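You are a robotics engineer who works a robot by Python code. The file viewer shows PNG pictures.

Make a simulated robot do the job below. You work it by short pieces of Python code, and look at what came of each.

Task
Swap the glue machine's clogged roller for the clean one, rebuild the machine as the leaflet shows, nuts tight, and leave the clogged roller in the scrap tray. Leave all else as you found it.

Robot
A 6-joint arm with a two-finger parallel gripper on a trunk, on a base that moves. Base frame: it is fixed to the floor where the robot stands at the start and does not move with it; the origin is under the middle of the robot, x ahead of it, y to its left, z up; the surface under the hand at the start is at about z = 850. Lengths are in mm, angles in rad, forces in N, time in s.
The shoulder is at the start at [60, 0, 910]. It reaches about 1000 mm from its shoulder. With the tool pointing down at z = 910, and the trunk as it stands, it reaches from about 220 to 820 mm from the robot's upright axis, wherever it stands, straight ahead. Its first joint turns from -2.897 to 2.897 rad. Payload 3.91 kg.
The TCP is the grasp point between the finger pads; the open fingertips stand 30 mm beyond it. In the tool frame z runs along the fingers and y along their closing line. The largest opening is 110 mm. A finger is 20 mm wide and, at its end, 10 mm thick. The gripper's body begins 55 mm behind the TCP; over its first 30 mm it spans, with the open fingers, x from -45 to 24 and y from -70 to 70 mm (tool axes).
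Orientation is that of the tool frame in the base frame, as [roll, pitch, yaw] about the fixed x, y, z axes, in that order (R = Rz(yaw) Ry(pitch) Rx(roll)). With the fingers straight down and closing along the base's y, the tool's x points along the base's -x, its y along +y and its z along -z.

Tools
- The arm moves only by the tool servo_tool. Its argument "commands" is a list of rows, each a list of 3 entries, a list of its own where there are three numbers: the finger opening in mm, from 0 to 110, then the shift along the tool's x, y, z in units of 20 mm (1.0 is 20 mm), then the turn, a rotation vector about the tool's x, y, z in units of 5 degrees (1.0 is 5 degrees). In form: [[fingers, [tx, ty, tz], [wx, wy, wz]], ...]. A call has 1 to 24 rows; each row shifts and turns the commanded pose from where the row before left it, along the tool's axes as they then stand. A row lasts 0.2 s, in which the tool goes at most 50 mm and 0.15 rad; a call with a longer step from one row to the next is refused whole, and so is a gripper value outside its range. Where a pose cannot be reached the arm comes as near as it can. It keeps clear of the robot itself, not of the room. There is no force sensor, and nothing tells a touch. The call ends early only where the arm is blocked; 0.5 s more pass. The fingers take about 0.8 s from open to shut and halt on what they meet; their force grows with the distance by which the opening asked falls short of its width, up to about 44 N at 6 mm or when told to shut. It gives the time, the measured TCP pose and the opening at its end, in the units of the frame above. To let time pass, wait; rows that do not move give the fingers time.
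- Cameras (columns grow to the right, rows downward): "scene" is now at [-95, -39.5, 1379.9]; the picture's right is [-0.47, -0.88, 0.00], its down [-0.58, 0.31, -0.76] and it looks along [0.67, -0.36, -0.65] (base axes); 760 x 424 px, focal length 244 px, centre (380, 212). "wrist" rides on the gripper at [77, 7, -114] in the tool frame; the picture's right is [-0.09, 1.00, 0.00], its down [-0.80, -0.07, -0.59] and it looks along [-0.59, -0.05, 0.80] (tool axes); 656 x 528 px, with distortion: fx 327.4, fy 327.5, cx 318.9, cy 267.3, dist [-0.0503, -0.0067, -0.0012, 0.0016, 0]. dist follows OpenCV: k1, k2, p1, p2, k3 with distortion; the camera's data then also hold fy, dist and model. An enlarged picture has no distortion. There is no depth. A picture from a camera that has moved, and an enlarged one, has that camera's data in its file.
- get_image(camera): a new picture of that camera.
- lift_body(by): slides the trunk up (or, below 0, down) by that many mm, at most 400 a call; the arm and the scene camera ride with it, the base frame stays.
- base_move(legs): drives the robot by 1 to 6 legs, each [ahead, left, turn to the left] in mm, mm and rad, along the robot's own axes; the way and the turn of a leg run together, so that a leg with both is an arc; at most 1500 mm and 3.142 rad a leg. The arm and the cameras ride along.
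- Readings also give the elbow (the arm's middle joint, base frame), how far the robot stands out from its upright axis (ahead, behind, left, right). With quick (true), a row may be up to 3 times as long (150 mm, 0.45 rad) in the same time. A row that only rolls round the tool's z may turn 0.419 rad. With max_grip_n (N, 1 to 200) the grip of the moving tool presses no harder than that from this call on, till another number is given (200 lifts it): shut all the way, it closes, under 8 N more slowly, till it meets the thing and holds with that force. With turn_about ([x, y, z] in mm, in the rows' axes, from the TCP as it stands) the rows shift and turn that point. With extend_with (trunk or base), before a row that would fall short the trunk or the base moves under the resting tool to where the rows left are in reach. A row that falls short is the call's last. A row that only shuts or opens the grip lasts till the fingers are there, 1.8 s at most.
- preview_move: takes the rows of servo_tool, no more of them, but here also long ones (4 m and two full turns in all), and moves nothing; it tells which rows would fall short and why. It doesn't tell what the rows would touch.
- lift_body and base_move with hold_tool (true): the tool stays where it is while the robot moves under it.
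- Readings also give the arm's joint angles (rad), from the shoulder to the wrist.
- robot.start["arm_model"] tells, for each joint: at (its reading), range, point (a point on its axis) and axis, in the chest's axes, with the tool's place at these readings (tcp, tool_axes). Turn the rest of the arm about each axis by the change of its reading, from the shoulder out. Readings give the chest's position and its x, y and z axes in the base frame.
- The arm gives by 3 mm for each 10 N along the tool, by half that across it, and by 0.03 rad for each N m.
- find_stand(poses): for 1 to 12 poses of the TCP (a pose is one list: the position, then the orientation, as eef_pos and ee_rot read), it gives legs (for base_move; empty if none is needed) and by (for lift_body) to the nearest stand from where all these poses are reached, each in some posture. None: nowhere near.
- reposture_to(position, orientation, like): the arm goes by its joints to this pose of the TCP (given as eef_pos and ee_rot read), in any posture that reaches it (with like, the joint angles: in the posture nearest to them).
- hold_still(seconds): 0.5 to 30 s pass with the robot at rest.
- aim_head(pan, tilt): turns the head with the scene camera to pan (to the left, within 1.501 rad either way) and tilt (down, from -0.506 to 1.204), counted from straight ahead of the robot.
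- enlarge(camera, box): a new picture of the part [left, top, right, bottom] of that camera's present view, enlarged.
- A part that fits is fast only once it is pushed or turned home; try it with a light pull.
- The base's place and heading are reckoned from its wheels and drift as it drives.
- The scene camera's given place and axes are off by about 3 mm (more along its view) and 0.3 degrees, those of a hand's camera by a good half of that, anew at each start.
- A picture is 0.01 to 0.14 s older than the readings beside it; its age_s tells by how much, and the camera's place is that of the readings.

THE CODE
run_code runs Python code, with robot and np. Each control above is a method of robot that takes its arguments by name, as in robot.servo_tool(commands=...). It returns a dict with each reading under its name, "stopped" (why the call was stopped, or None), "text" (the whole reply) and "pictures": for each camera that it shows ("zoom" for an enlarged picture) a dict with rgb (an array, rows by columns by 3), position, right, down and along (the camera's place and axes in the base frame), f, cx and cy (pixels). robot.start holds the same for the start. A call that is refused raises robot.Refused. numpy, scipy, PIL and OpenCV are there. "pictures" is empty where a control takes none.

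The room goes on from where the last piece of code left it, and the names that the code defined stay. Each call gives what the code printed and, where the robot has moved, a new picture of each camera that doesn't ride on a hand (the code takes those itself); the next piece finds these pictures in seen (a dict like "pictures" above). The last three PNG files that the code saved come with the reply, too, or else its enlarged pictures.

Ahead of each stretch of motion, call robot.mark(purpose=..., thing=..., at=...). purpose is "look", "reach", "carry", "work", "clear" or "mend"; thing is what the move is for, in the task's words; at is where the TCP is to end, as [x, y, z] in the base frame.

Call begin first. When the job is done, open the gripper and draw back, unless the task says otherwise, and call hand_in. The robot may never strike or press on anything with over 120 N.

Request:
begin()

```text
The code runs in /workdir/runs/start0.
time_s: 0.0
eef_pos: [436.0, 48.4, 1099.6]
ee_rot: [3.141, 0.001, -3.141]
grip_width: 110.1
joint angles: [-0.3, 0.141, 0.0, 1.396, 0.0, 1.604, 0.3]
elbow: [71.2, 3.2, 1344.2]
trunk travel left (down, up): [-325.0, 215.0]
robot x, y, heading: [0.8, 0.9, 0.001]
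stands out: [481.0, 280.0, 280.0, 280.0]
chest position: [0.5, -0.1, 910.9]
chest axes: [[1.0, 0.0, -0.0004], [0.0, 1.0, -0.0002], [0.0004, 0.0002, 1.0]]
head pan, tilt: [-0.489, 0.714]
at 0 s; pictures: scene
```

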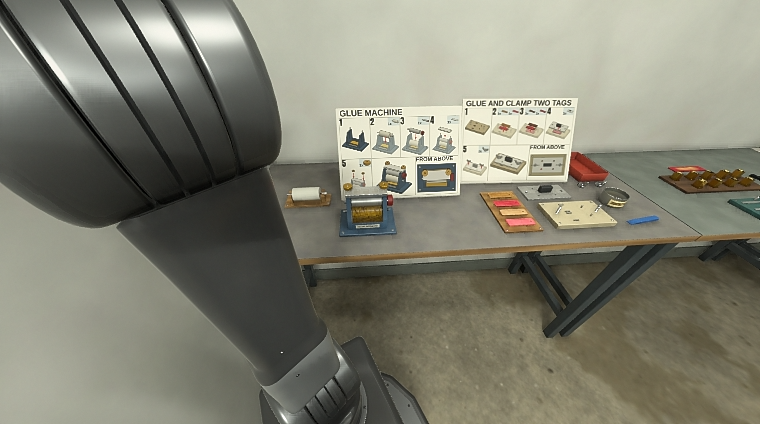

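```python
from PIL import Image
print(robot.start.keys())
print(robot.start['text'] if 'text' in robot.start else '')
print(robot.start['arm_model'])
def save(p,name):
    Image.fromarray(p['rgb']).save(name)
r=robot.enlarge(camera='scene',box=[330,100,470,200]); print(r['text']); save(r['pictures']['zoom'],'a.png')
r=robot.enlarge(camera='scene',box=[275,170,415,250]); save(r['pictures']['zoom'],'b.png')
r=robot.get_image(camera='wrist'); save(r['pictures']['wrist'],'c.png'); print(r['text'])
print({k:v for k,v in r['pictures']['wrist'].items() if k!='rgb'})
```

```text
dict_keys(['stopped', 'text', 'time_s', 'eef_pos', 'ee_rot', 'grip_width', 'joint angles', 'elbow', 'trunk travel left (down, up)', 'robot x, y, heading', 'stands out', 'chest position', 'chest axes', 'head pan, tilt', 'pictures', 'arm_model'])
time_s: 0.0
eef_pos: [436.0, 48.4, 1099.6]
ee_rot: [3.141, 0.001, -3.141]
grip_width: 110.1
joint angles: [-0.3, 0.141, 0.0, 1.396, 0.0, 1.604, 0.3]
elbow: [71.2, 3.2, 1344.2]
trunk travel left (down, up): [-325.0, 215.0]
robot x, y, heading: [0.8, 0.9, 0.001]
stands out: [481.0, 280.0, 280.0, 280.0]
chest position: [0.5, -0.1, 910.9]
chest axes: [[1.0, 0.0, -0.0004], [0.0, 1.0, -0.0002], [0.0004, 0.0002, 1.0]]
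head pan, tilt: [-0.489, 0.714]
{'at': [-0.29932, 0.14155, 0.0, 1.39557, -0.00017, 1.60413, 0.29967], 'range': [[-2.86234, 2.86234], [-1.46608, 2.05949], [0.0, 0.0], [0.03491, 2.6529], [-2.86234, 2.86234], [-2.00713, 2.00713], [-3.00197, 3.00197]], 'point': [[59.7, -0.1, -179.9], [59.7, -0.1, 0.1], [77.0, 5.2, 127.9], [70.2, 3.1, 432.9], [181.8, 37.5, 386.8], [434.8, 47.5, 395.2], [434.8, 47.5, 325.2]], 'axis': [[0.0004, 0.0002, -1.0], [-0.2949, 0.9555, 0.0], [0.0, 0.0, 0.0], [-0.2949, 0.9555, 0.0], [0.955, 0.2947, 0.034], [-0.2949, 0.9555, -0.0001], [0.0006, 0.0001, -1.0]], 'slides': [False, False, False, False, False, False, False], 'tcp': [434.9, 47.5, 190.2], 'tool_axes': [[-1.0, 0.0004, -0.0006], [0.0004, 1.0, 0.0001], [0.0006, 0.0001, -1.0]]}
4.24 times; it has an f, cx and cy of its own
taken
{'position': array([ 360.2,   54.5, 1212.6]), 'right': array([8.830e-02, 9.961e-01, 5.000e-04]), 'down': array([ 0.8022, -0.0714,  0.5927]), 'along': array([ 0.5905, -0.0519, -0.8054]), 'f': 327.4, 'cx': 318.9, 'cy': 267.3, 'fy': 327.5, 'dist': array([-0.0503, -0.0067, -0.0012,  0.0016,  0.    ]), 'model': 'radial', 'age_s': 0.089}
at 0 s; pictures: a.png, b.png, c.png
```

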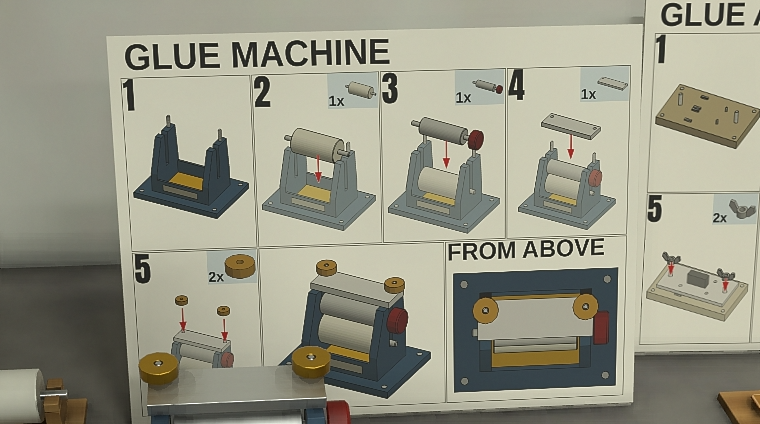

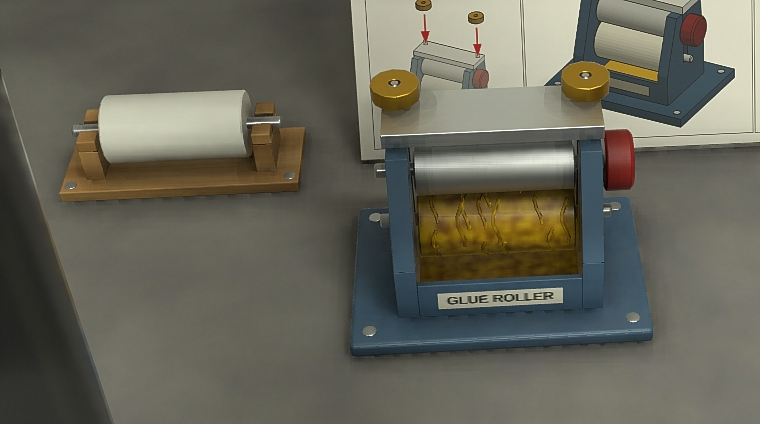

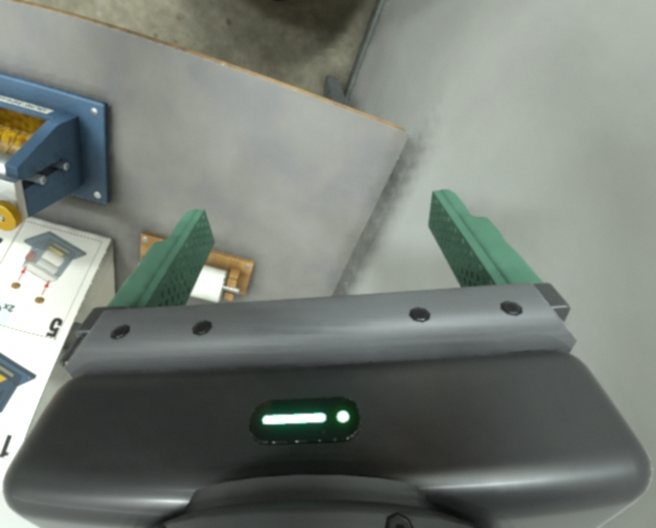

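```python
r=robot.enlarge(camera='scene',box=[366,115,466,171]); save(r['pictures']['zoom'],'a.png')
r=robot.enlarge(camera='scene',box=[366,148,466,204]); save(r['pictures']['zoom'],'b.png')
r=robot.enlarge(camera='scene',box=[470,120,700,250]); save(r['pictures']['zoom'],'c.png')
print({k:v for k,v in r['pictures']['zoom'].items() if k!='rgb'})
print({k:v for k,v in robot.start['pictures']['scene'].items() if k!='rgb'})
```

```text
{'position': array([ -95. ,  -39.5, 1379.9]), 'right': array([-4.702e-01, -8.826e-01,  3.000e-04]), 'down': array([-0.5781,  0.3077, -0.7557]), 'along': array([ 0.6668, -0.3555, -0.6549]), 'f': 795.9, 'cx': -288.6, 'cy': 300.1, 'age_s': 0.073}
{'position': array([ -95. ,  -39.5, 1379.9]), 'right': array([-4.702e-01, -8.826e-01,  3.000e-04]), 'down': array([-0.5781,  0.3077, -0.7557]), 'along': array([ 0.6668, -0.3555, -0.6549]), 'f': 244.0, 'cx': 380.0, 'cy': 212.0, 'age_s': 0.073}
at 0 s; pictures: a.png, b.png, c.png
```

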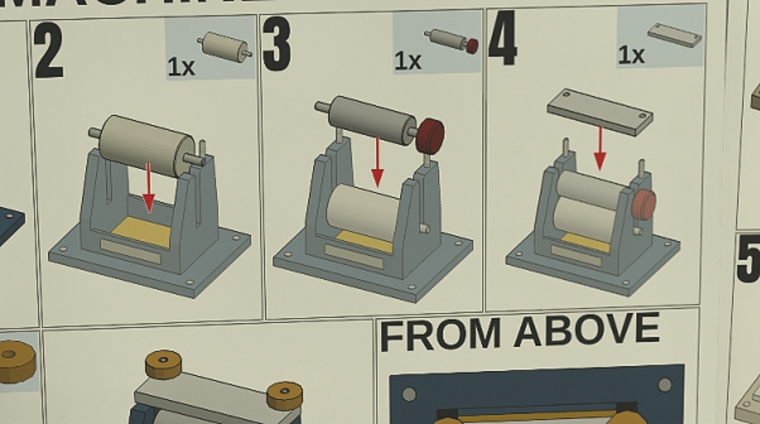

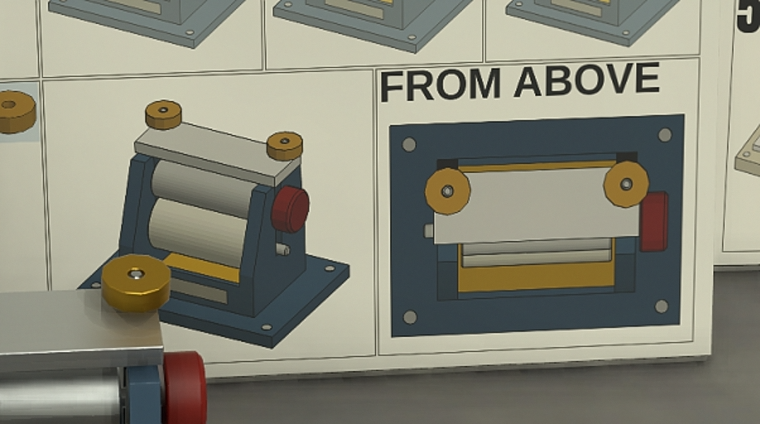

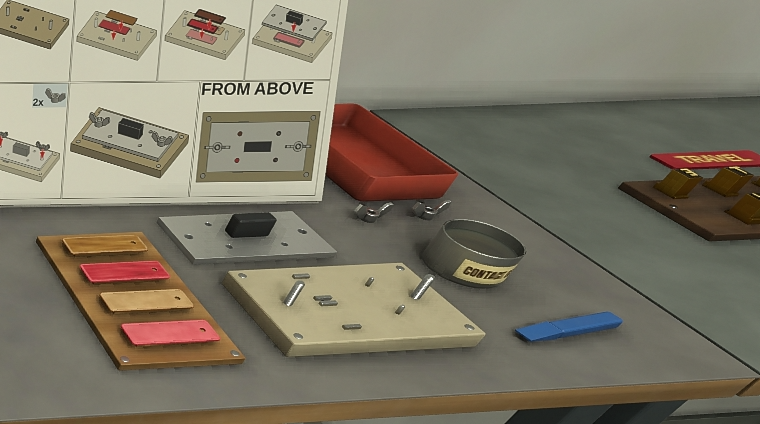

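```python
import cv2
from scipy.spatial.transform import Rotation as Rot
np.set_printoptions(precision=1,suppress=True)
def ray(p,u,v):
    if 'dist' in p and p['dist'] is not None:
        K=np.array([[p['f'],0,p['cx']],[0,p.get('fy',p['f']),p['cy']],[0,0,1]])
        x,y=cv2.undistortPoints(np.array([[[u,v]]],float),K,np.array(p['dist'],float))[0,0]
    else:
        x=(u-p['cx'])/p['f'];y=(v-p['cy'])/p['f']
    d=np.array(p['along'])+x*np.array(p['right'])+y*np.array(p['down'])
    return np.array(p['position'],float),d/np.linalg.norm(d)
def onz(p,u,v,z):
    o,d=ray(p,u,v); return o+d*(z-o[2])/d[2]
def proj(p,X):
    X=np.array(X,float)-p['position']
    x,y,z=X@p['right'],X@p['down'],X@p['along']
    x/=z;y/=z
    if 'dist' in p:
        k1,k2,p1,p2,k3=p['dist'];r2=x*x+y*y;f=1+k1*r2+k2*r2*r2
        x,y=x*f+2*p1*x*y+p2*(r2+2*x*x),y*f+p1*(r2+2*y*y)+2*p2*x*y
    return np.array([p['f']*x+p['cx'],p.get('fy',p['f'])*y+p['cy']])
def tri(obs):
    A=np.zeros((3,3));b=np.zeros(3)
    for p,u,v in obs:
        o,d=ray(p,u,v);M=np.eye(3)-np.outer(d,d);A+=M;b+=M@o
    X=np.linalg.solve(A,b)
    return X,[np.linalg.norm(np.cross(X-ray(p,u,v)[0],ray(p,u,v)[1])) for p,u,v in obs]
S0=robot.start['pictures']['scene']
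W0=robot.get_image(camera='wrist')['pictures']['wrist']
for n,uv in dict(edgeL=(300,259),edgeR=(700,237),backL=(275,165),backR=(600,153),tray=(585,170),machFL=(339,237),machFR=(397,234),cradFL=(285,208),cradFR=(331,206),leafL=(342,200),leafR=(459,196),leaf2R=(568,182)).items():
    print(n,onz(S0,*uv,850))
print(onz(W0,405,131,850),onz(W0,0,5,850))
Z0=robot.enlarge(camera='scene',box=[275,170,415,250])['pictures']['zoom']
print(tri([(Z0,369,331),(W0,94,111)]),tri([(Z0,375,217),(W0,97,195)]))
r=robot.enlarge(camera='scene',box=[550,135,640,195]); save(r['pictures']['zoom'],'a.png')
r=robot.enlarge(camera='scene',box=[630,130,760,240]); save(r['pictures']['zoom'],'b.png')
r=robot.enlarge(camera='scene',box=[328,178,408,240]); save(r['pictures']['zoom'],'c.png');Z1=r['pictures']['zoom']
```

```text
edgeL [374.7 -44.  850. ]
edgeR [ -101.6 -1112.1   850. ]
backL [924.8 -75.9 850. ]
backR [  334.7 -1415.8   850. ]
tray [  280.  -1201.2   850. ]
machFL [ 401.8 -166.6  850. ]
machFR [ 331.5 -324.8  850. ]
cradFL [613.6 -53.4 850. ]
cradFR [ 550.7 -194.2  850. ]
leafL [ 564.1 -239.5  850. ]
leafR [ 388.7 -618.6  850. ]
leaf2R [  259.3 -1052.    850. ]
[455.3 137.9 850. ] [ 292.1 -244.4  850. ]
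(array([ 401.1, -179.6,  862.5]), [np.float64(0.8852677348967724), np.float64(0.8852677348967376)]) (array([ 489.2, -218.5,  863.6]), [np.float64(0.7759277777854653), np.float64(0.7759277777853717)])
at 0 s; pictures: a.png, b.png, c.png
```

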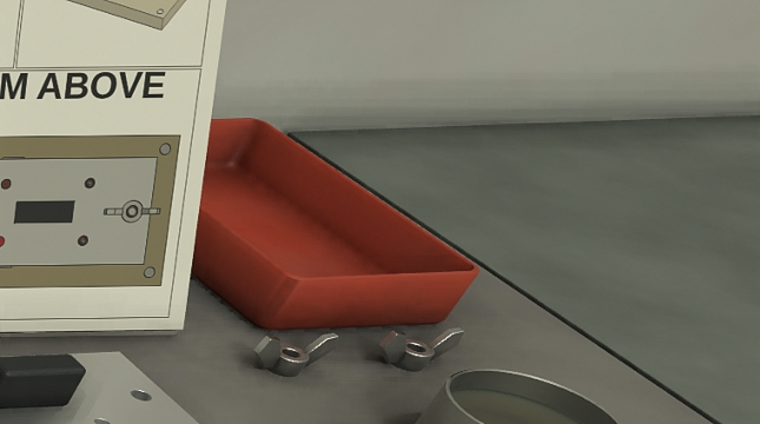

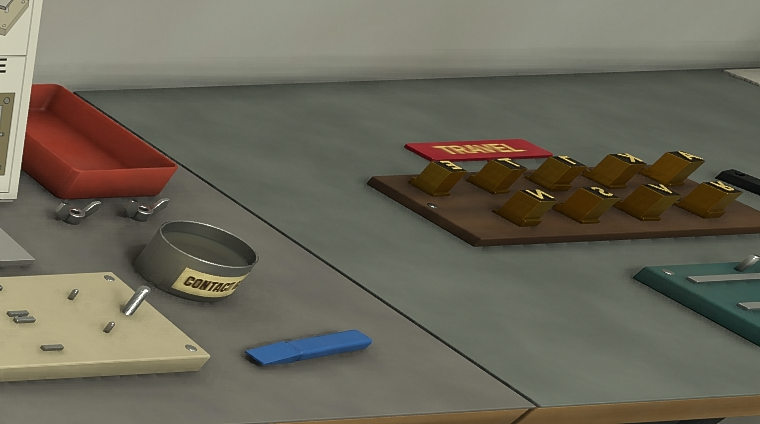

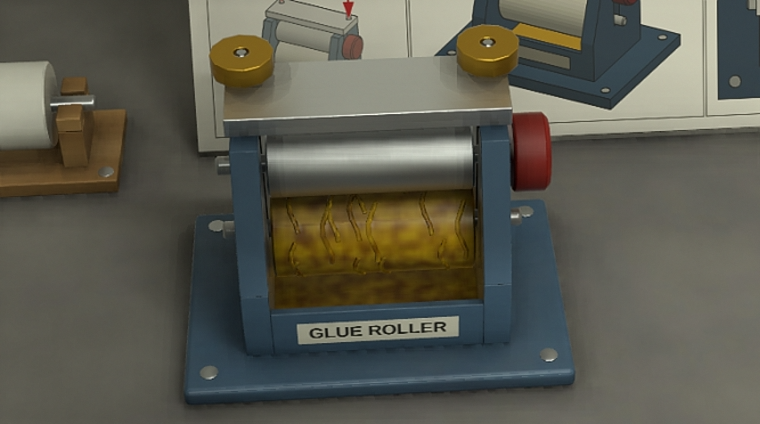

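```python
robot.mark(purpose='look',thing='scrap tray',at=[436,48,1100])
r=robot.aim_head(pan=-1.4,tilt=0.5); print(r['text'])
S1=robot.get_image(camera='scene')['pictures']['scene']
print({k:v for k,v in S1.items() if k!='rgb'})
uv=proj(S1,[280,-1201,860]);print(uv)
r=robot.enlarge(camera='scene',box=[uv[0]-60,uv[1]-34,uv[0]+60,uv[1]+34]); save(r['pictures']['zoom'],'a.png');ZT=r['pictures']['zoom']
```

```text
time_s: 1.6
eef_pos: [436.0, 48.3, 1099.6]
ee_rot: [3.141, 0.001, -3.141]
grip_width: 110.1
joint angles: [-0.3, 0.141, 0.0, 1.396, 0.0, 1.604, 0.3]
elbow: [71.2, 3.2, 1344.2]
trunk travel left (down, up): [-325.0, 215.0]
robot x, y, heading: [0.8, 0.9, 0.001]
stands out: [481.0, 280.0, 280.0, 280.0]
chest position: [0.5, -0.1, 910.9]
chest axes: [[1.0, 0.0, -0.0003], [0.0, 1.0, -0.0001], [0.0003, 0.0001, 1.0]]
head pan, tilt: [-1.398, 0.497]
{'position': array([-153.9,  -89.5, 1398.9]), 'right': array([-1. , -0.2,  0. ]), 'down': array([-0.1,  0.5, -0.9]), 'along': array([ 0.2, -0.9, -0.5]), 'f': 244.0, 'cx': 380.0, 'cy': 212.0, 'age_s': 0.089}
[335.1 195.8]
at 2 s; pictures: scene, a.png
```

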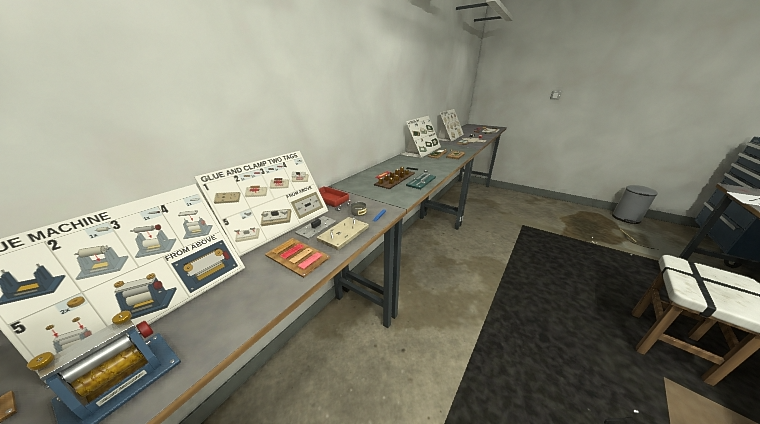

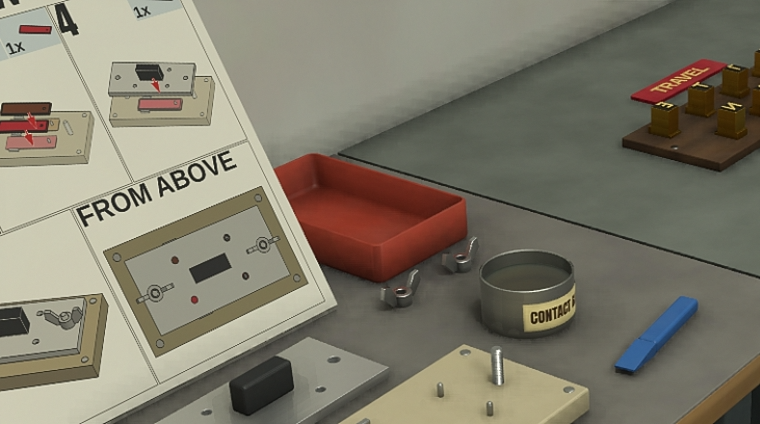

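```python
r=robot.enlarge(camera='scene',box=[360,95,520,200]); save(r['pictures']['zoom'],'a.png')
r=robot.enlarge(camera='scene',box=[15,305,195,424]); save(r['pictures']['zoom'],'b.png');Z2=r['pictures']['zoom']
r=robot.enlarge(camera='wrist',box=[0,60,290,310]); save(r['pictures']['zoom'],'c.png');WZ0=r['pictures']['zoom']
```

```text
at 2 s; pictures: a.png, b.png, c.png
```

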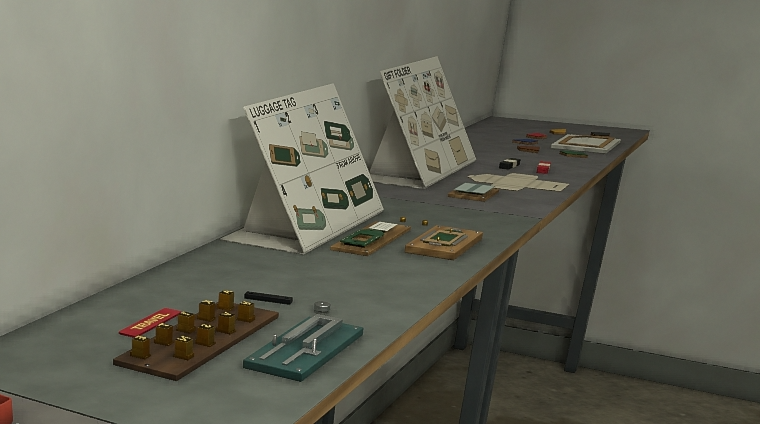

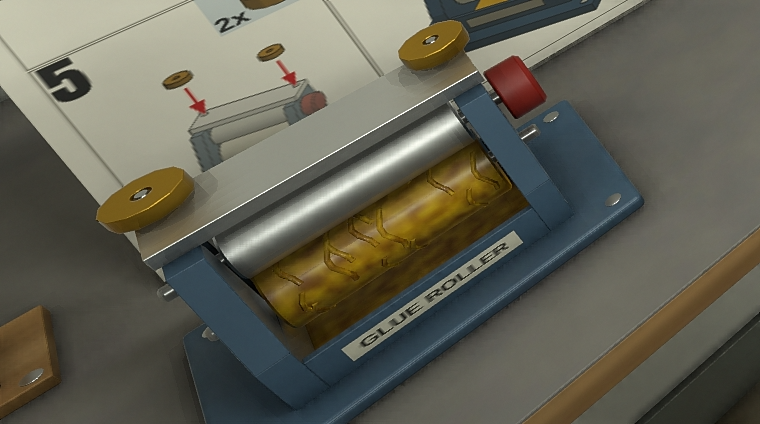

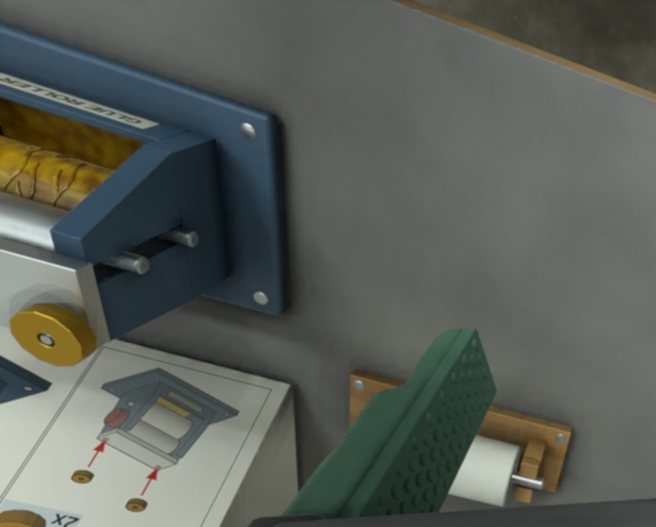

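```python
np.set_printoptions(precision=2,suppress=True)
def T(name,obs):
    X,e=tri(obs); print(name,X,np.round(e,1)); return X
nl=T('studL',[(Z1,240,51),(Z2,141,193),(WZ0,45,341)])
nr=T('studR',[(Z1,487,42),(Z2,431,39)])
sFL=T('sFL',[(Z1,208,373),(WZ0,248,130)])
sBL=T('sBL',[(Z1,216,226),(WZ0,261,298)])
sFR=T('sFR',[(Z1,548,355),(Z2,613,200)])
sBR=T('sBR',[(Z1,527,212),(Z2,551,118)])
T('steel shaft L',[(Z1,217,165),(Z2,161,294),(WZ0,142,266)])
T('glue shaft L',[(Z1,225,229),(WZ0,192,239)])
T('bar FL top',[(Z1,223,122),(Z2,145,262),(WZ0,79,269)])
T('crad FR screw',[(Z0,290,176),(WZ0,359,385),(Z2,32,377)])
T('crad FL screw',[(Z0,71,185),(WZ0,562,437)])
T('clean shaft L',[(Z0,74,129),(WZ0,541,484)])
for n,uv in dict(FL=(208,373),BL=(216,226),FR=(548,355),BR=(527,212)).items(): print(n,onz(Z1,*uv,863))
for n,uv in dict(L=(240,51),R=(487,42)).items(): print(n,onz(Z1,*uv,nl[2]))
```

```text
studL [ 458.55 -229.9   978.81] [0.9 2.1 2.3]
studR [ 433.08 -333.32  967.14] [0.8 0.8]
sFL [ 401.38 -179.55  862.16] [0.7 0.7]
sBL [ 489.73 -218.44  862.77] [0.8 0.8]
sFR [ 353.43 -322.24  850.11] [0.7 0.7]
sBR [ 434.13 -357.19  859.65] [0.6 0.6]
steel shaft L [ 443.5  -208.72  937.08] [0.2 2.3 2.2]
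glue shaft L [ 442.34 -207.67  901.1 ] [1. 1.]
bar FL top [ 434.76 -210.8   963.92] [0.9 2.1 2.7]
crad FR screw [ 555.59 -187.16  861.3 ] [0.2 2.1 2.1]
crad FL screw [605.22 -60.51 865.66] [1.1 1.1]
clean shaft L [622.26 -73.23 894.05] [0.7 0.7]
FL [ 401.15 -179.92  863.  ]
BL [ 490.39 -219.1   863.  ]
FR [ 341.71 -314.81  863.  ]
BR [ 429.91 -354.64  863.  ]
L [ 459.81 -229.63  978.81]
R [ 416.93 -324.32  978.81]
at 2 s; pictures: none, as the robot has not moved
```

```python
TH=np.radians(-23.8)
def Rz(a): return Rot.from_euler('z',a).as_matrix()
FR={'th':TH,'o':np.zeros(3)}
def B(u,v,z): return Rz(FR['th'])@np.array([u,v,z],float)+FR['o']
def Bi(X): return Rz(-FR['th'])@(np.array(X,float)-FR['o'])
RD=np.diag([-1.,1.,-1.])
def Rp(psi): return Rz(FR['th']+psi)@RD     # psi relative to the bench
def Rof(r): return Rot.from_euler('xyz',r['ee_rot']).as_matrix()
print('leaf top R',Bi(tri([(S0,462,106),(S1,196,183)])[0]),'bot R',Bi(tri([(S0,459,196),(S1,245,268)])[0]))
print('leaf2 top R',Bi(tri([(S0,578,98),(S1,300,150)])[0]),'bot R',Bi(tri([(S0,568,182),(S1,328,211)])[0]))
for n,uv in dict(a=(380,243),b=(467,198),c=(317,153)).items(): print('tray',n,Bi(onz(ZT,*uv,885)))
for n,uv in dict(a=(383,282),b=(466,237)).items(): print('tray bottom',n,Bi(onz(ZT,*uv,850)))
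ST={'p':np.array(robot.start['eef_pos'],float),'R':Rof(robot.start),'g':110.,'last':robot.start}
def rows_from(poses,p0=None,R0=None):
    p=ST['p'].copy() if p0 is None else p0; R=ST['R'].copy() if R0 is None else R0; rows=[]
    for (q,Q,g) in poses:
        t=R.T@(q-p); w=Rot.from_matrix(R.T@Q).as_rotvec()
        t[np.abs(t)<1e-7]=0; w[np.abs(w)<1e-9]=0
        rows.append([float(g),[float(x) for x in t/20],[float(x) for x in np.degrees(w)/5]])
        p,R=q,Q
    return rows
r=robot.preview_move(commands=rows_from([(B(480,20,1090),Rp(0),60),(B(513,-24,1060),Rp(-1.4),50),(B(513,-24,1000),Rp(-2.8),50)]))
print(r['text'])
```

```text
leaf top R [ 795.59 -426.99 1102.94] bot R [ 621.73 -416.94  839.64]
leaf2 top R [ 865.94 -907.07 1098.59] bot R [ 624.58 -817.61  878.14]
tray a [ 662.06 -904.48  885.  ]
tray b [  660.91 -1006.87   885.  ]
tray c [  832.27 -1007.69   885.  ]
tray bottom a [ 664.11 -905.66  850.  ]
tray bottom b [  662.7  -1004.46   850.  ]
every row is in reach
at 2 s; pictures: scene
```

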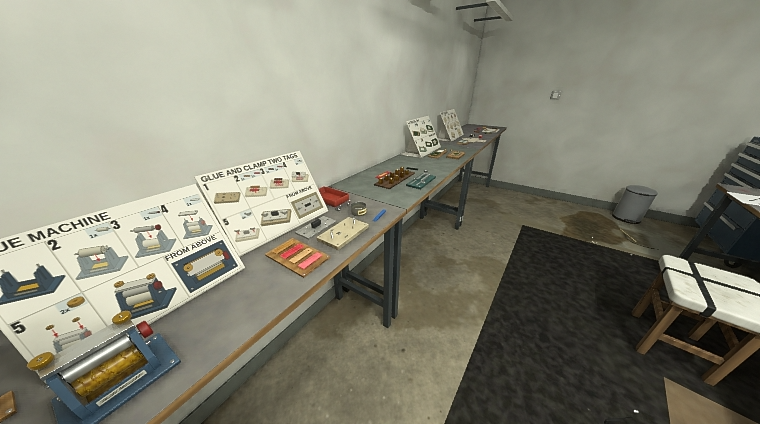

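```python
ST['psi']=-TH
def curve(wps,rad):
    # wps: list of 4-vectors (u,v,z,psi); corners rounded
    P=[np.array(w,float) for w in wps]; out=[P[0]]
    for i in range(1,len(P)-1):
        a,b,c=P[i-1],P[i],P[i+1]
        la=max(np.linalg.norm((b-a)[:3]),1e-6);lc=max(np.linalg.norm((c-b)[:3]),1e-6)
        r=rad[i-1] if hasattr(rad,'__len__') else rad
        s=b+(a-b)*min(0.5,r/la); e=b+(c-b)*min(0.5,r/lc)
        for t in np.linspace(0,1,15): out.append((1-t)**2*s+2*t*(1-t)*b+t*t*e)
    out.append(P[-1]); return np.array(out)
def plan(wps,g=None,v=42.,w=0.14,rad=25,gspan=(0,0.7),ease=1.5,tilt=None):
    cur=list(Bi(ST['p']))+[ST['psi']]
    C=curve([cur]+[list(x) for x in wps],rad)
    d=np.diff(C,axis=0)
    cost=np.maximum(np.linalg.norm(d[:,:3],axis=1)/v,np.abs(d[:,3])/w)+1e-9
    s=np.concatenate([[0],np.cumsum(cost)]); L=s[-1]
    n=int(np.ceil(L+ease)); 
    k=np.arange(n)+0.5
    sp=np.minimum(1,np.minimum(k,n-k)/max(ease,1e-6)); sp=sp/sp.sum()*L
    ss=np.cumsum(sp); poses=[]; g0=ST['g']; g1=g0 if g is None else g
    for i,x in enumerate(ss):
        c=[np.interp(x,s,C[:,j]) for j in range(4)]
        f=(i+1)/n
        gg=g1 if f>gspan[0] else g0
        poses.append((B(*c[:3]),Rp(c[3]),gg,c[3]))
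    return poses
def show(r):
    R=Rof(r); M=Rz(-FR['th'])@R@RD.T
    print('t',r['time_s'],'uvz',Bi(r['eef_pos']),'cmd',Bi(ST['p']),'psi %.3f/%.3f'%(np.arctan2(M[1,0],M[0,0]),(ST['psi']+np.pi)%(2*np.pi)-np.pi),'tilt(mrad)',np.round(-M[:2,2]*1000,1),'grip',r['grip_width'],'q',r['joint angles'],'stopped',r['stopped'])
def run(poses,**kw):
    r=None
    nch=int(np.ceil(len(poses)/24)); per=int(np.ceil(len(poses)/nch))
    for i in range(0,len(poses),per):
        ch=poses[i:i+per]
        rows=rows_from([c[:3] for c in ch])
        r=robot.servo_tool(commands=rows,**kw)
        ST.update(p=ch[-1][0],R=ch[-1][1],g=ch[-1][2],psi=ch[-1][3],last=r)
        if r['stopped']:
            print(r['text']); break
    show(r); return r
def go(wps,g=None,kw={},**k): return run(plan(wps,g,**k),**kw)
def pic(cam='wrist',name=None,box=None):
    if box is None: p=robot.get_image(camera=cam)['pictures'][cam]
    else: p=robot.enlarge(camera=cam,box=[float(b) for b in box])['pictures']['zoom']
    p['tcp']=np.array(ST['last']['eef_pos'],float);p['R']=Rof(ST['last']);p['cam']=cam
    if name: save(p,name)
    return p
def zoom_at(cam,X,half,name=None):
    p=pic(cam); uv=proj(p,X); H,W=p['rgb'].shape[:2]
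    hw=half; hh=half*H/W
    cx=min(max(uv[0],hw),W-hw); cy=min(max(uv[1],hh),H-hh)
    return pic(cam,name,[round(cx-hw),round(cy-hh),round(cx+hw),round(cy+hh)])
robot.mark(purpose='look',thing='glue machine',at=[436,48,1100])
robot.aim_head(pan=-0.55,tilt=0.72)
robot.mark(purpose='reach',thing='left nut',at=list(B(513,-24.6,999)))
r=go([(490,-15,1060,-0.5)],g=50)
print(r['text']); print(r['pictures'].keys())
W1=pic('wrist','a.png')
W1z=zoom_at('wrist',B(495,-76,950),130,'b.png')
```

```text
t 6.1 uvz [ 490.4   -14.86 1057.6 ] cmd [ 490.  -15. 1060.] psi -0.501/-0.500 tilt(mrad) [ 0.6 -1. ] grip 50.2 q [0.354, 0.291, 0.0, 1.342, 0.0, 1.51, 0.562] stopped None
time_s: 6.1
eef_pos: [442.7, -211.5, 1057.6]
ee_rot: [-3.141, 0.001, 2.225]
grip_width: 50.2
joint angles: [0.354, 0.291, 0.0, 1.342, 0.0, 1.51, 0.562]
elbow: [131.3, -25.3, 1337.8]
joints allow a turn about the tool's z of: [2.443, -3.491]
trunk travel left (down, up): [-325.0, 215.0]
robot x, y, heading: [0.8, 0.9, 0.001]
stands out: [507.0, 280.0, 280.0, 280.0]
chest position: [0.3, -0.3, 910.6]
chest axes: [[1.0, 0.0, -0.0006], [0.0, 1.0, 0.0005], [0.0006, -0.0005, 1.0]]
head pan, tilt: [-0.55, 0.723]
dict_keys([])
at 6 s; pictures: scene, a.png, b.png
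```

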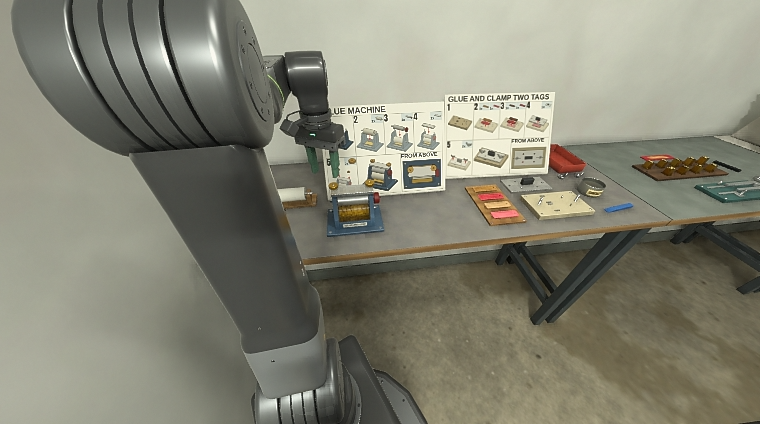

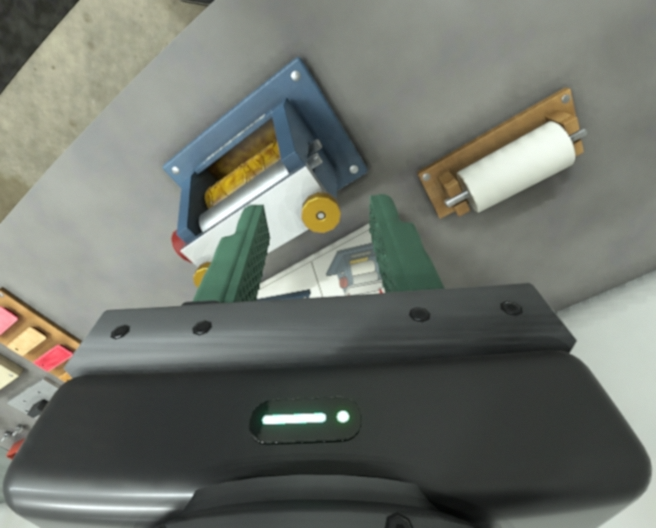

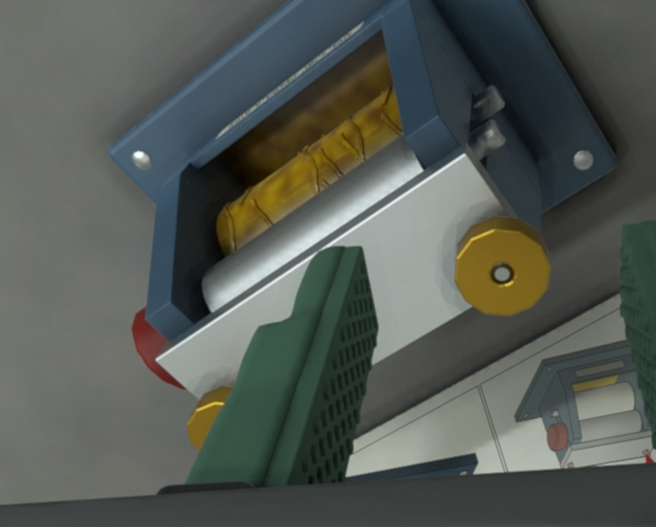

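```python
W1a=pic('wrist','a.png',[265,125,385,245])
W1b=pic('wrist','b.png',[405,75,600,232])
W1c=pic('wrist','c.png',[160,45,380,222])
for p in (W1a,W1b,W1c): print(p['rgb'].shape,p['f'],p['cx'],p['cy'])
print(Bi(tri([(Z1,240,51),(WZ0,45,341),(W1z,503,274)])[0]),tri([(Z1,240,51),(WZ0,45,341),(W1z,503,274)])[1])
print(W1['R'].T@(W1['position']-W1['tcp']), W1['R'].T@np.array([W1['right'],W1['down'],W1['along']]).T)
```

```text
(527, 656, 3) 1422.1 301.7 624.1
(527, 656, 3) 1000.6 -264.0 632.1
(527, 656, 3) 927.0 474.9 655.7
[512.09 -25.17 978.43] [np.float64(1.1763955961757044), np.float64(1.8818801135220011), np.float64(1.297694440863549)]
[  74.95    7.72 -114.58] [[-0.09 -0.8  -0.59]
 [ 1.   -0.07 -0.05]
 [-0.   -0.59  0.81]]
at 6 s; pictures: a.png, b.png, c.png
```

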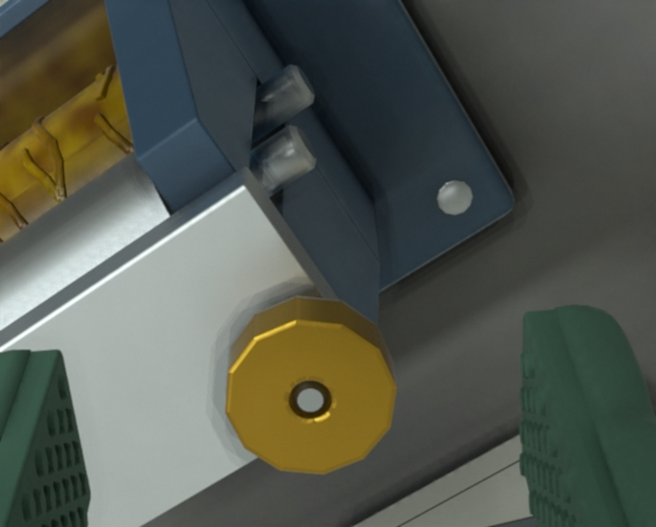

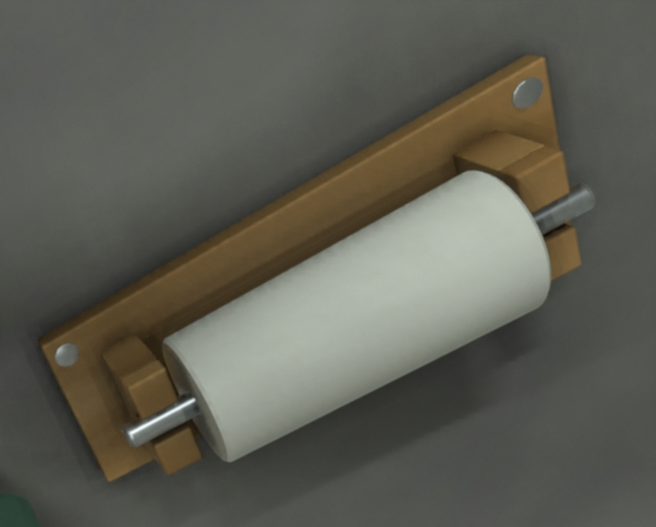

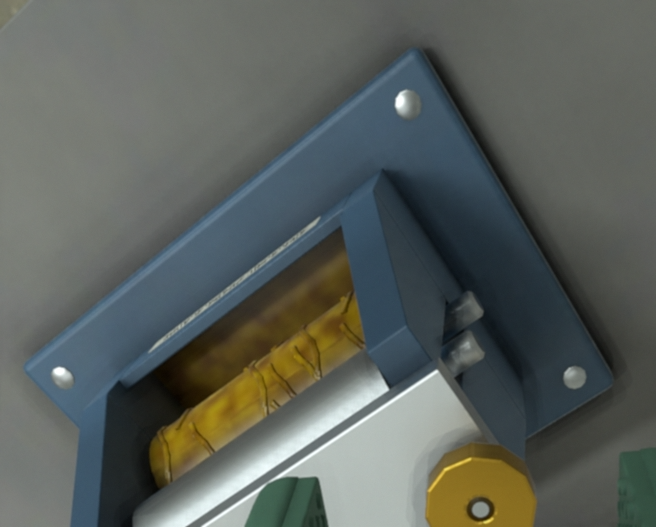

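```python
r=go([(512,-25,1024,-2.85)],g=50)
W2=pic('wrist','a.png')
W2a=zoom_at('wrist',B(512,-25,978),60,'b.png')
W2b=zoom_at('wrist',B(500,-80,950),140,'c.png')
def camoff(p): return p['R'].T@(p['position']-p['tcp'])
print(camoff(W2))
```

```text
t 10.3 uvz [ 512.29  -26.09 1025.  ] cmd [ 512.  -25. 1024.] psi -2.855/-2.850 tilt(mrad) [-0.8 -0.9] grip 50.2 q [0.38, 0.36, 0.0, 1.351, 0.0, 1.431, 2.89] stopped None
[  77.81    6.09 -113.37]
at 10 s; pictures: scene, a.png, b.png, c.png
```

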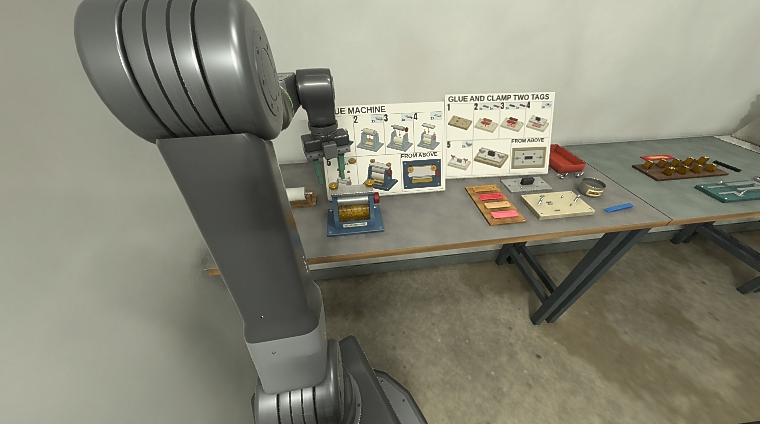

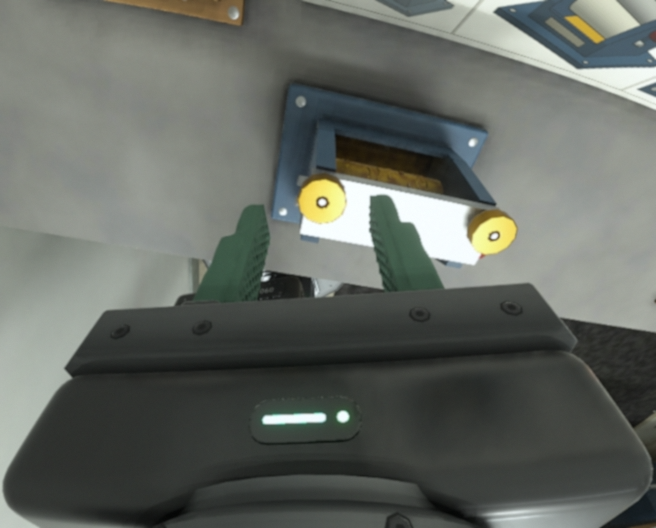

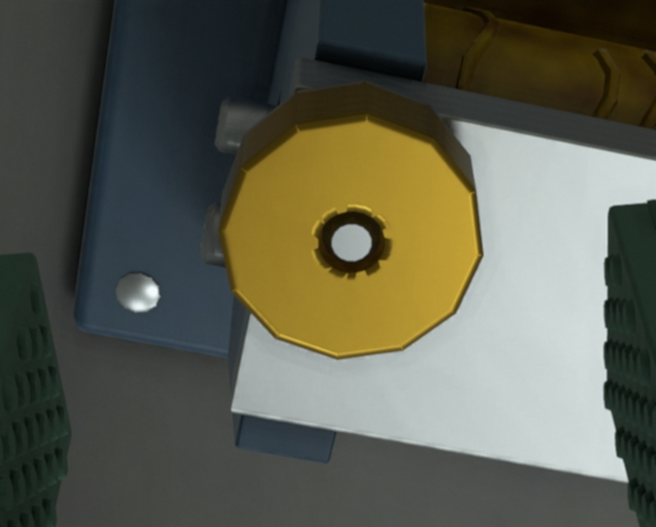

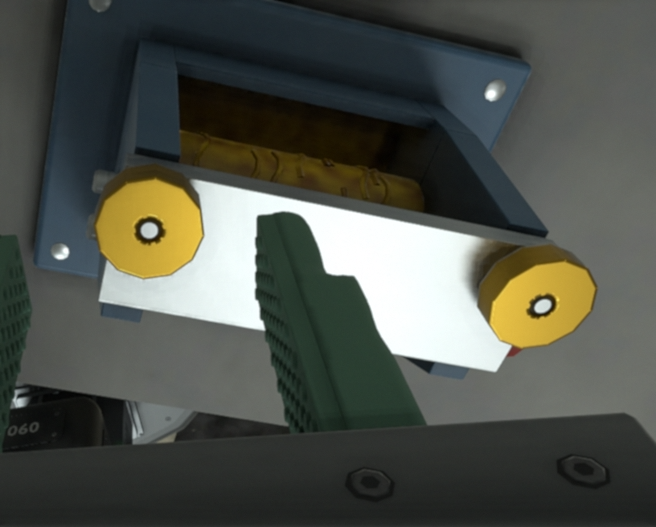

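```python
def TB(name,obs):
    X,e=tri(obs); print(name,Bi(X),np.round(e,1)); return Bi(X)
def camR(p): return np.array([p['right'],p['down'],p['along']]).T
print('cam vs cmd', Rp(-2.85).T@(W2['position']-B(512,-25,1024)), Rp(-0.5).T@(W1['position']-B(490,-15,1060)))
np.set_printoptions(precision=4,suppress=True)
print(Rp(-2.85).T@camR(W2)); print(Rp(-0.5).T@camR(W1)); print(Rof(robot.start).T@camR(W0))
np.set_printoptions(precision=2,suppress=True)
sl=TB('studL',[(W1a,310,399.5),(W2a,351.5,242.5)])
TB('studL3',[(W1a,310,399.5),(W2a,351.5,242.5),(WZ0,45,341)])
TB('bar FL top',[(W1a,243,184),(W2a,231,411)])
TB('bar FR top',[(W1z,156,360),(W2b,497,372)])
TB('sFL',[(W1c,407,104),(W2a,138,292)])
TB('sBL',[(W1c,574,377),(W2,301,101.5)])
TB('sBL',[(W1c,574,377),(WZ0,261,298)])
TB('steel L',[(W1a,304,145),(W2a,204,234),(WZ0,142,266)])
TB('glue L',[(W1a,302,85),(W2a,218,125),(WZ0,192,239)])
for z in (976,977,978,979):
    print(z,'R stud',Bi(onz(W2b,543,306,z)),'L',Bi(onz(W2b,149.5,230,z)))
    pts=[(222,237),(233,290),(280,339),(339,357),(403,349),(455,311),(482,254),(474,195),(431,139),(367,118),(299,130),(245,172)]
    P=np.array([Bi(onz(W2a,*q,z)) for q in pts]); c=P.mean(0); print(' nut W2',c,np.linalg.norm(P-c,axis=1).mean())
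    pts=[(229,373),(227,414),(246,450),(281,470),(323,474),(362,459),(389,427),(396,387),(381,349),(342,324),(297,321),(255,340)]
    P=np.array([Bi(onz(W1a,*q,z)) for q in pts]); c=P.mean(0); print(' nut W1',c,np.linalg.norm(P-c,axis=1).mean())
print('bar FL',Bi(onz(W2a,231,411,965)),'bar BL',Bi(onz(W2a,300,85,965)))
```

```text
cam vs cmd [  77.86    7.55 -114.3 ] [  74.76    8.19 -112.1 ]
[[-0.0938 -0.7998 -0.5928]
 [ 0.9956 -0.0759 -0.0551]
 [-0.001  -0.5954  0.8035]]
[[-0.0884 -0.8017 -0.5911]
 [ 0.996  -0.0718 -0.0516]
 [-0.0011 -0.5934  0.8049]]
[[-0.0889 -0.8027 -0.5897]
 [ 0.996  -0.0715 -0.0527]
 [ 0.0002 -0.5919  0.806 ]]
studL [513.82 -27.05 975.94] [0.2 0.2]
studL3 [513.57 -27.19 974.81] [0.7 0.3 0.6]
bar FL top [484.32 -19.24 962.6 ] [0.3 0.3]
bar FR top [ 484.13 -137.11  963.67] [0.1 0.1]
sFL [443.33  -4.88 858.99] [0.5 0.5]
sBL [540.6   -5.47 858.71] [0.1 0.1]
sBL [541.79  -6.35 853.83] [0.6 0.6]
steel L [491.57 -13.55 932.59] [1.1 0.6 0.8]
glue L [491.45 -13.77 896.41] [1.4 0.9 1.1]
976 R stud [ 513.09 -129.77  976.  ] L [514.02 -26.89 976.  ]
 nut W2 [513.81 -26.97 976.  ] 12.999661549940205
 nut W1 [513.96 -27.23 976.  ] 13.223293707925281
977 R stud [ 513.56 -129.04  977.  ] L [514.48 -26.79 977.  ]
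 nut W2 [514.27 -26.87 977.  ] 12.919565052405146
 nut W1 [513.52 -26.94 977.  ] 13.155862327466702
978 R stud [ 514.03 -128.3   978.  ] L [514.94 -26.68 978.  ]
 nut W2 [514.73 -26.76 978.  ] 12.839468554870068
 nut W1 [513.08 -26.66 978.  ] 13.088430947008147
979 R stud [ 514.49 -127.56  979.  ] L [515.4  -26.58 979.  ]
 nut W2 [515.19 -26.65 979.  ] 12.759372057335005
 nut W1 [512.65 -26.38 979.  ] 13.020999566549568
bar FL [485.85 -18.8  965.  ] bar BL [524.65 -19.44 965.  ]
at 10 s; pictures: none, as the robot has not moved
```

```python
FL50=pic('wrist','a.png',[205,195,315,283]); FR50=pic('wrist','b.png',[335,185,445,273])
CAMp=np.array([77,7,-114.]); CAMR=Rot.from_matrix([Rof(robot.start).T@camR(W0),W1['R'].T@camR(W1),W2['R'].T@camR(W2)]).mean().as_matrix()
def toolcam(p):
    q=dict(p); q['position']=CAMp; q['right'],q['down'],q['along']=CAMR.T; return q
for p,s in ((FL50,-1),(FR50,1)):
    for x in (-10,10):
        for z in (0,30): print(s,x,z,proj(toolcam(p),[x,s*25.1,z]))
SZ=zoom_at('scene',B(512,-27,985),30,'c.png')
```

```text
-1 -10 0 [354.25 491.  ]
-1 -10 30 [400.48 279.2 ]
-1 10 0 [299.78 263.42]
-1 10 30 [357.86  70.67]
1 -10 0 [253.24 503.35]
1 -10 30 [202.46 294.94]
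1 10 0 [258.65 266.71]
1 10 30 [203.15  79.34]
at 10 s; pictures: a.png, b.png, c.png
```

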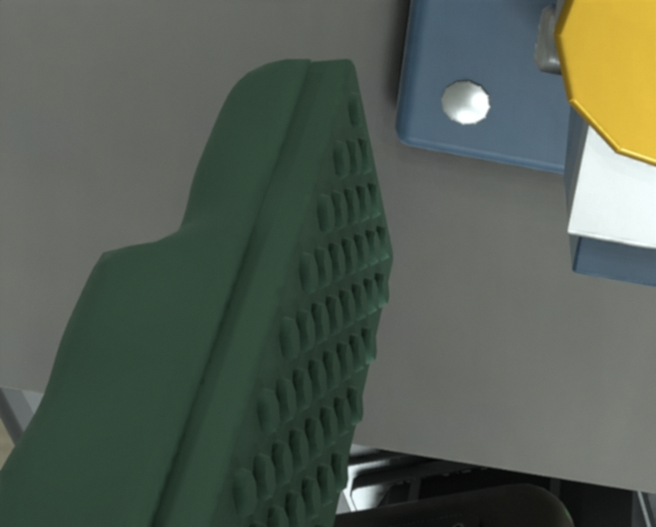

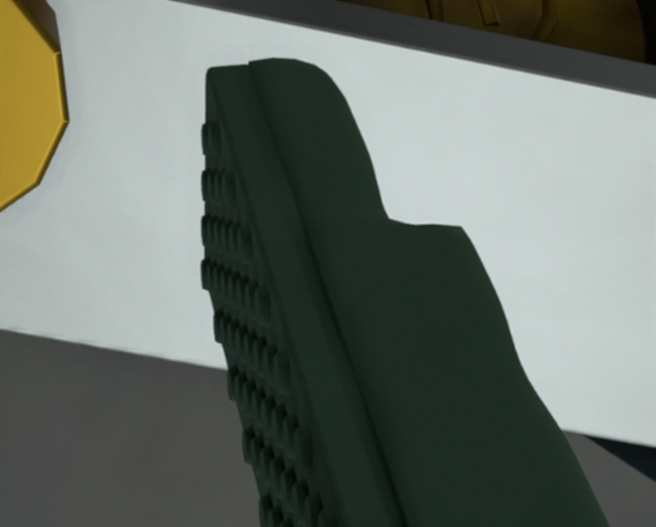

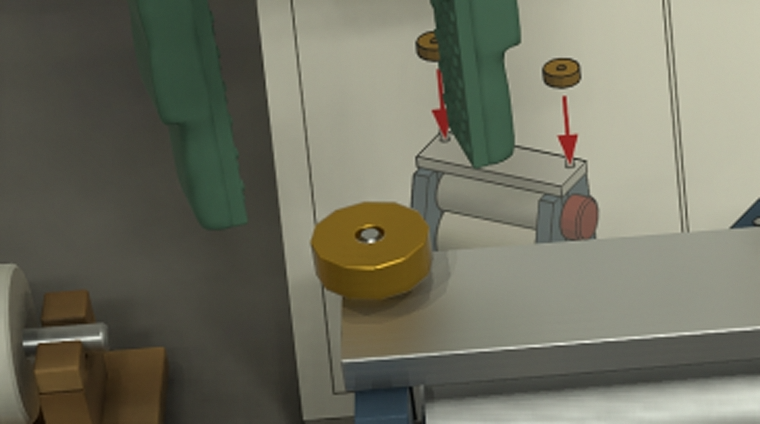

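```python
CAMp=np.array([77,7,-114.])+1.2*CAMR[:,1]
def phase(p,pts,z):
    P=np.array([Bi(onz(p,*q,z)) for q in pts]); c=P.mean(0); a=np.arctan2(*(P-c)[:,[1,0]].T)
    return np.angle(np.exp(12j*a).mean())/12
pts=[(222,237),(233,290),(280,339),(339,357),(403,349),(455,311),(482,254),(474,195),(431,139),(367,118),(299,130),(245,172)]
ph=phase(W2a,pts,977); print('vertex phase',np.degrees(ph))
# flats' normals at ph+15deg+k*30deg; closing line at psi+90deg
c=[ph+np.radians(15+30*k) for k in range(-8,-3)]; print(c)
psi0=min([x for x in c if x>-2.93],key=lambda x:abs(x+2.85)); print(psi0)
NL=np.array([512.7,-26.8])
r=go([(*NL,999,psi0)],g=42,v=20)
G0=zoom_at('wrist',B(*NL,975),60,'a.png')
SZ=zoom_at('scene',B(512,-27,985),30,'b.png')
print(camoff(G0), ST['R'].T@(G0['position']-ST['p']))
```

```text
vertex phase 5.834231711351555
[np.float64(-3.8251642642998935), np.float64(-3.301565488701595), np.float64(-2.7779667131032957), np.float64(-2.254367937504997), np.float64(-1.730769161906698)]
-2.7779667131032957
t 11.3 uvz [ 512.09  -26.61 1000.4 ] cmd [512.7 -26.8 999. ] psi -2.778/-2.778 tilt(mrad) [ 2.4 -0.8] grip 42.2 q [0.384, 0.379, 0.0, 1.398, 0.0, 1.363, 2.81] stopped None
[  78.44    8.13 -112.93] [  77.71    7.57 -114.5 ]
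at 11 s; pictures: scene, a.png, b.png
```

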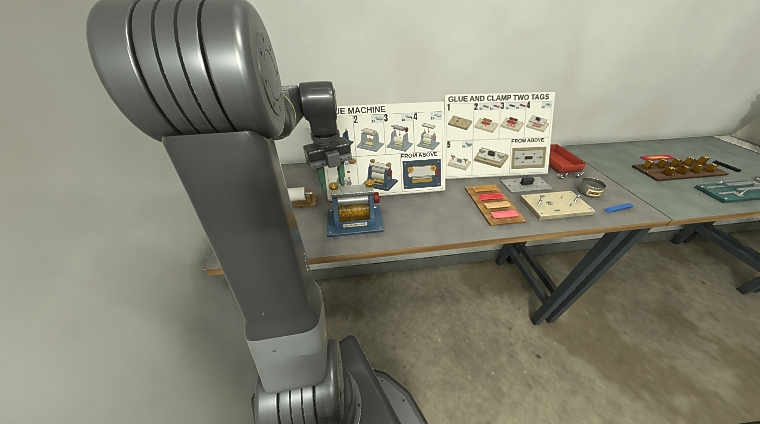

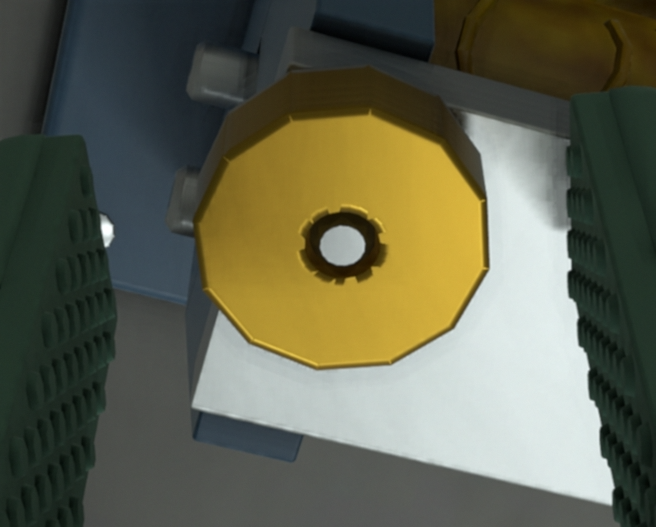

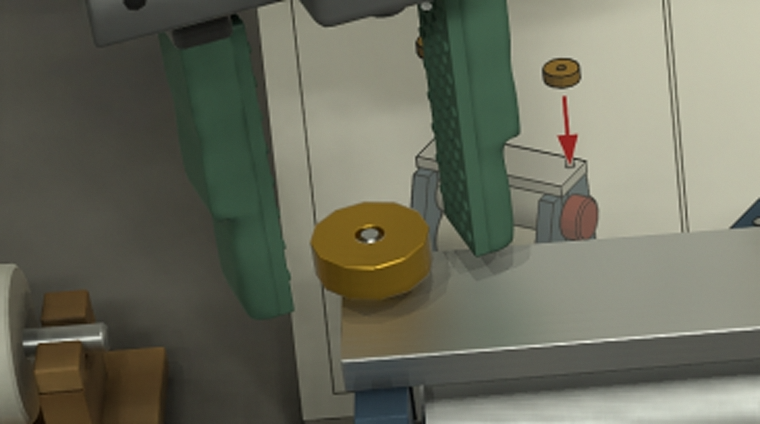

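```python
def intool(p,u,v,z): return onz(toolcam(p),u,v,z)
pts=[(195,224),(203,290),(248,343),(316,368),(392,365),(455,329),(489,269),(485,198),(442,139),(371,111),(292,117),(226,158)]
for z in (20,21,22,23):
    P=np.array([intool(G0,*q,z) for q in pts]); c=P.mean(0); print(z,c,np.linalg.norm(P-c,axis=1).mean())
def grip(g,n=1,**kw):
    return run([(ST['p'],ST['R'],g,ST['psi'])]*n,**kw)
robot.mark(purpose='work',thing='left nut',at=list(B(*NL,999)))
r=grip(0)
G1=zoom_at('wrist',B(*NL,975),60,'a.png')
SZ=zoom_at('scene',B(512,-27,985),30,'b.png')
```

```text
20 [ 2.08  0.79 20.  ] 12.855110198577046
21 [ 1.53  0.74 21.  ] 12.950537045485035
22 [ 0.98  0.7  22.  ] 13.045963892393033
23 [ 0.43  0.65 23.  ] 13.141390739301023
t 12.0 uvz [513.7  -27.54 999.6 ] cmd [512.7 -26.8 999. ] psi -2.777/-2.778 tilt(mrad) [-0.6  1.5] grip 24.9 q [0.384, 0.38, 0.0, 1.396, -0.002, 1.367, 2.81] stopped None
at 12 s; pictures: scene, a.png, b.png
```

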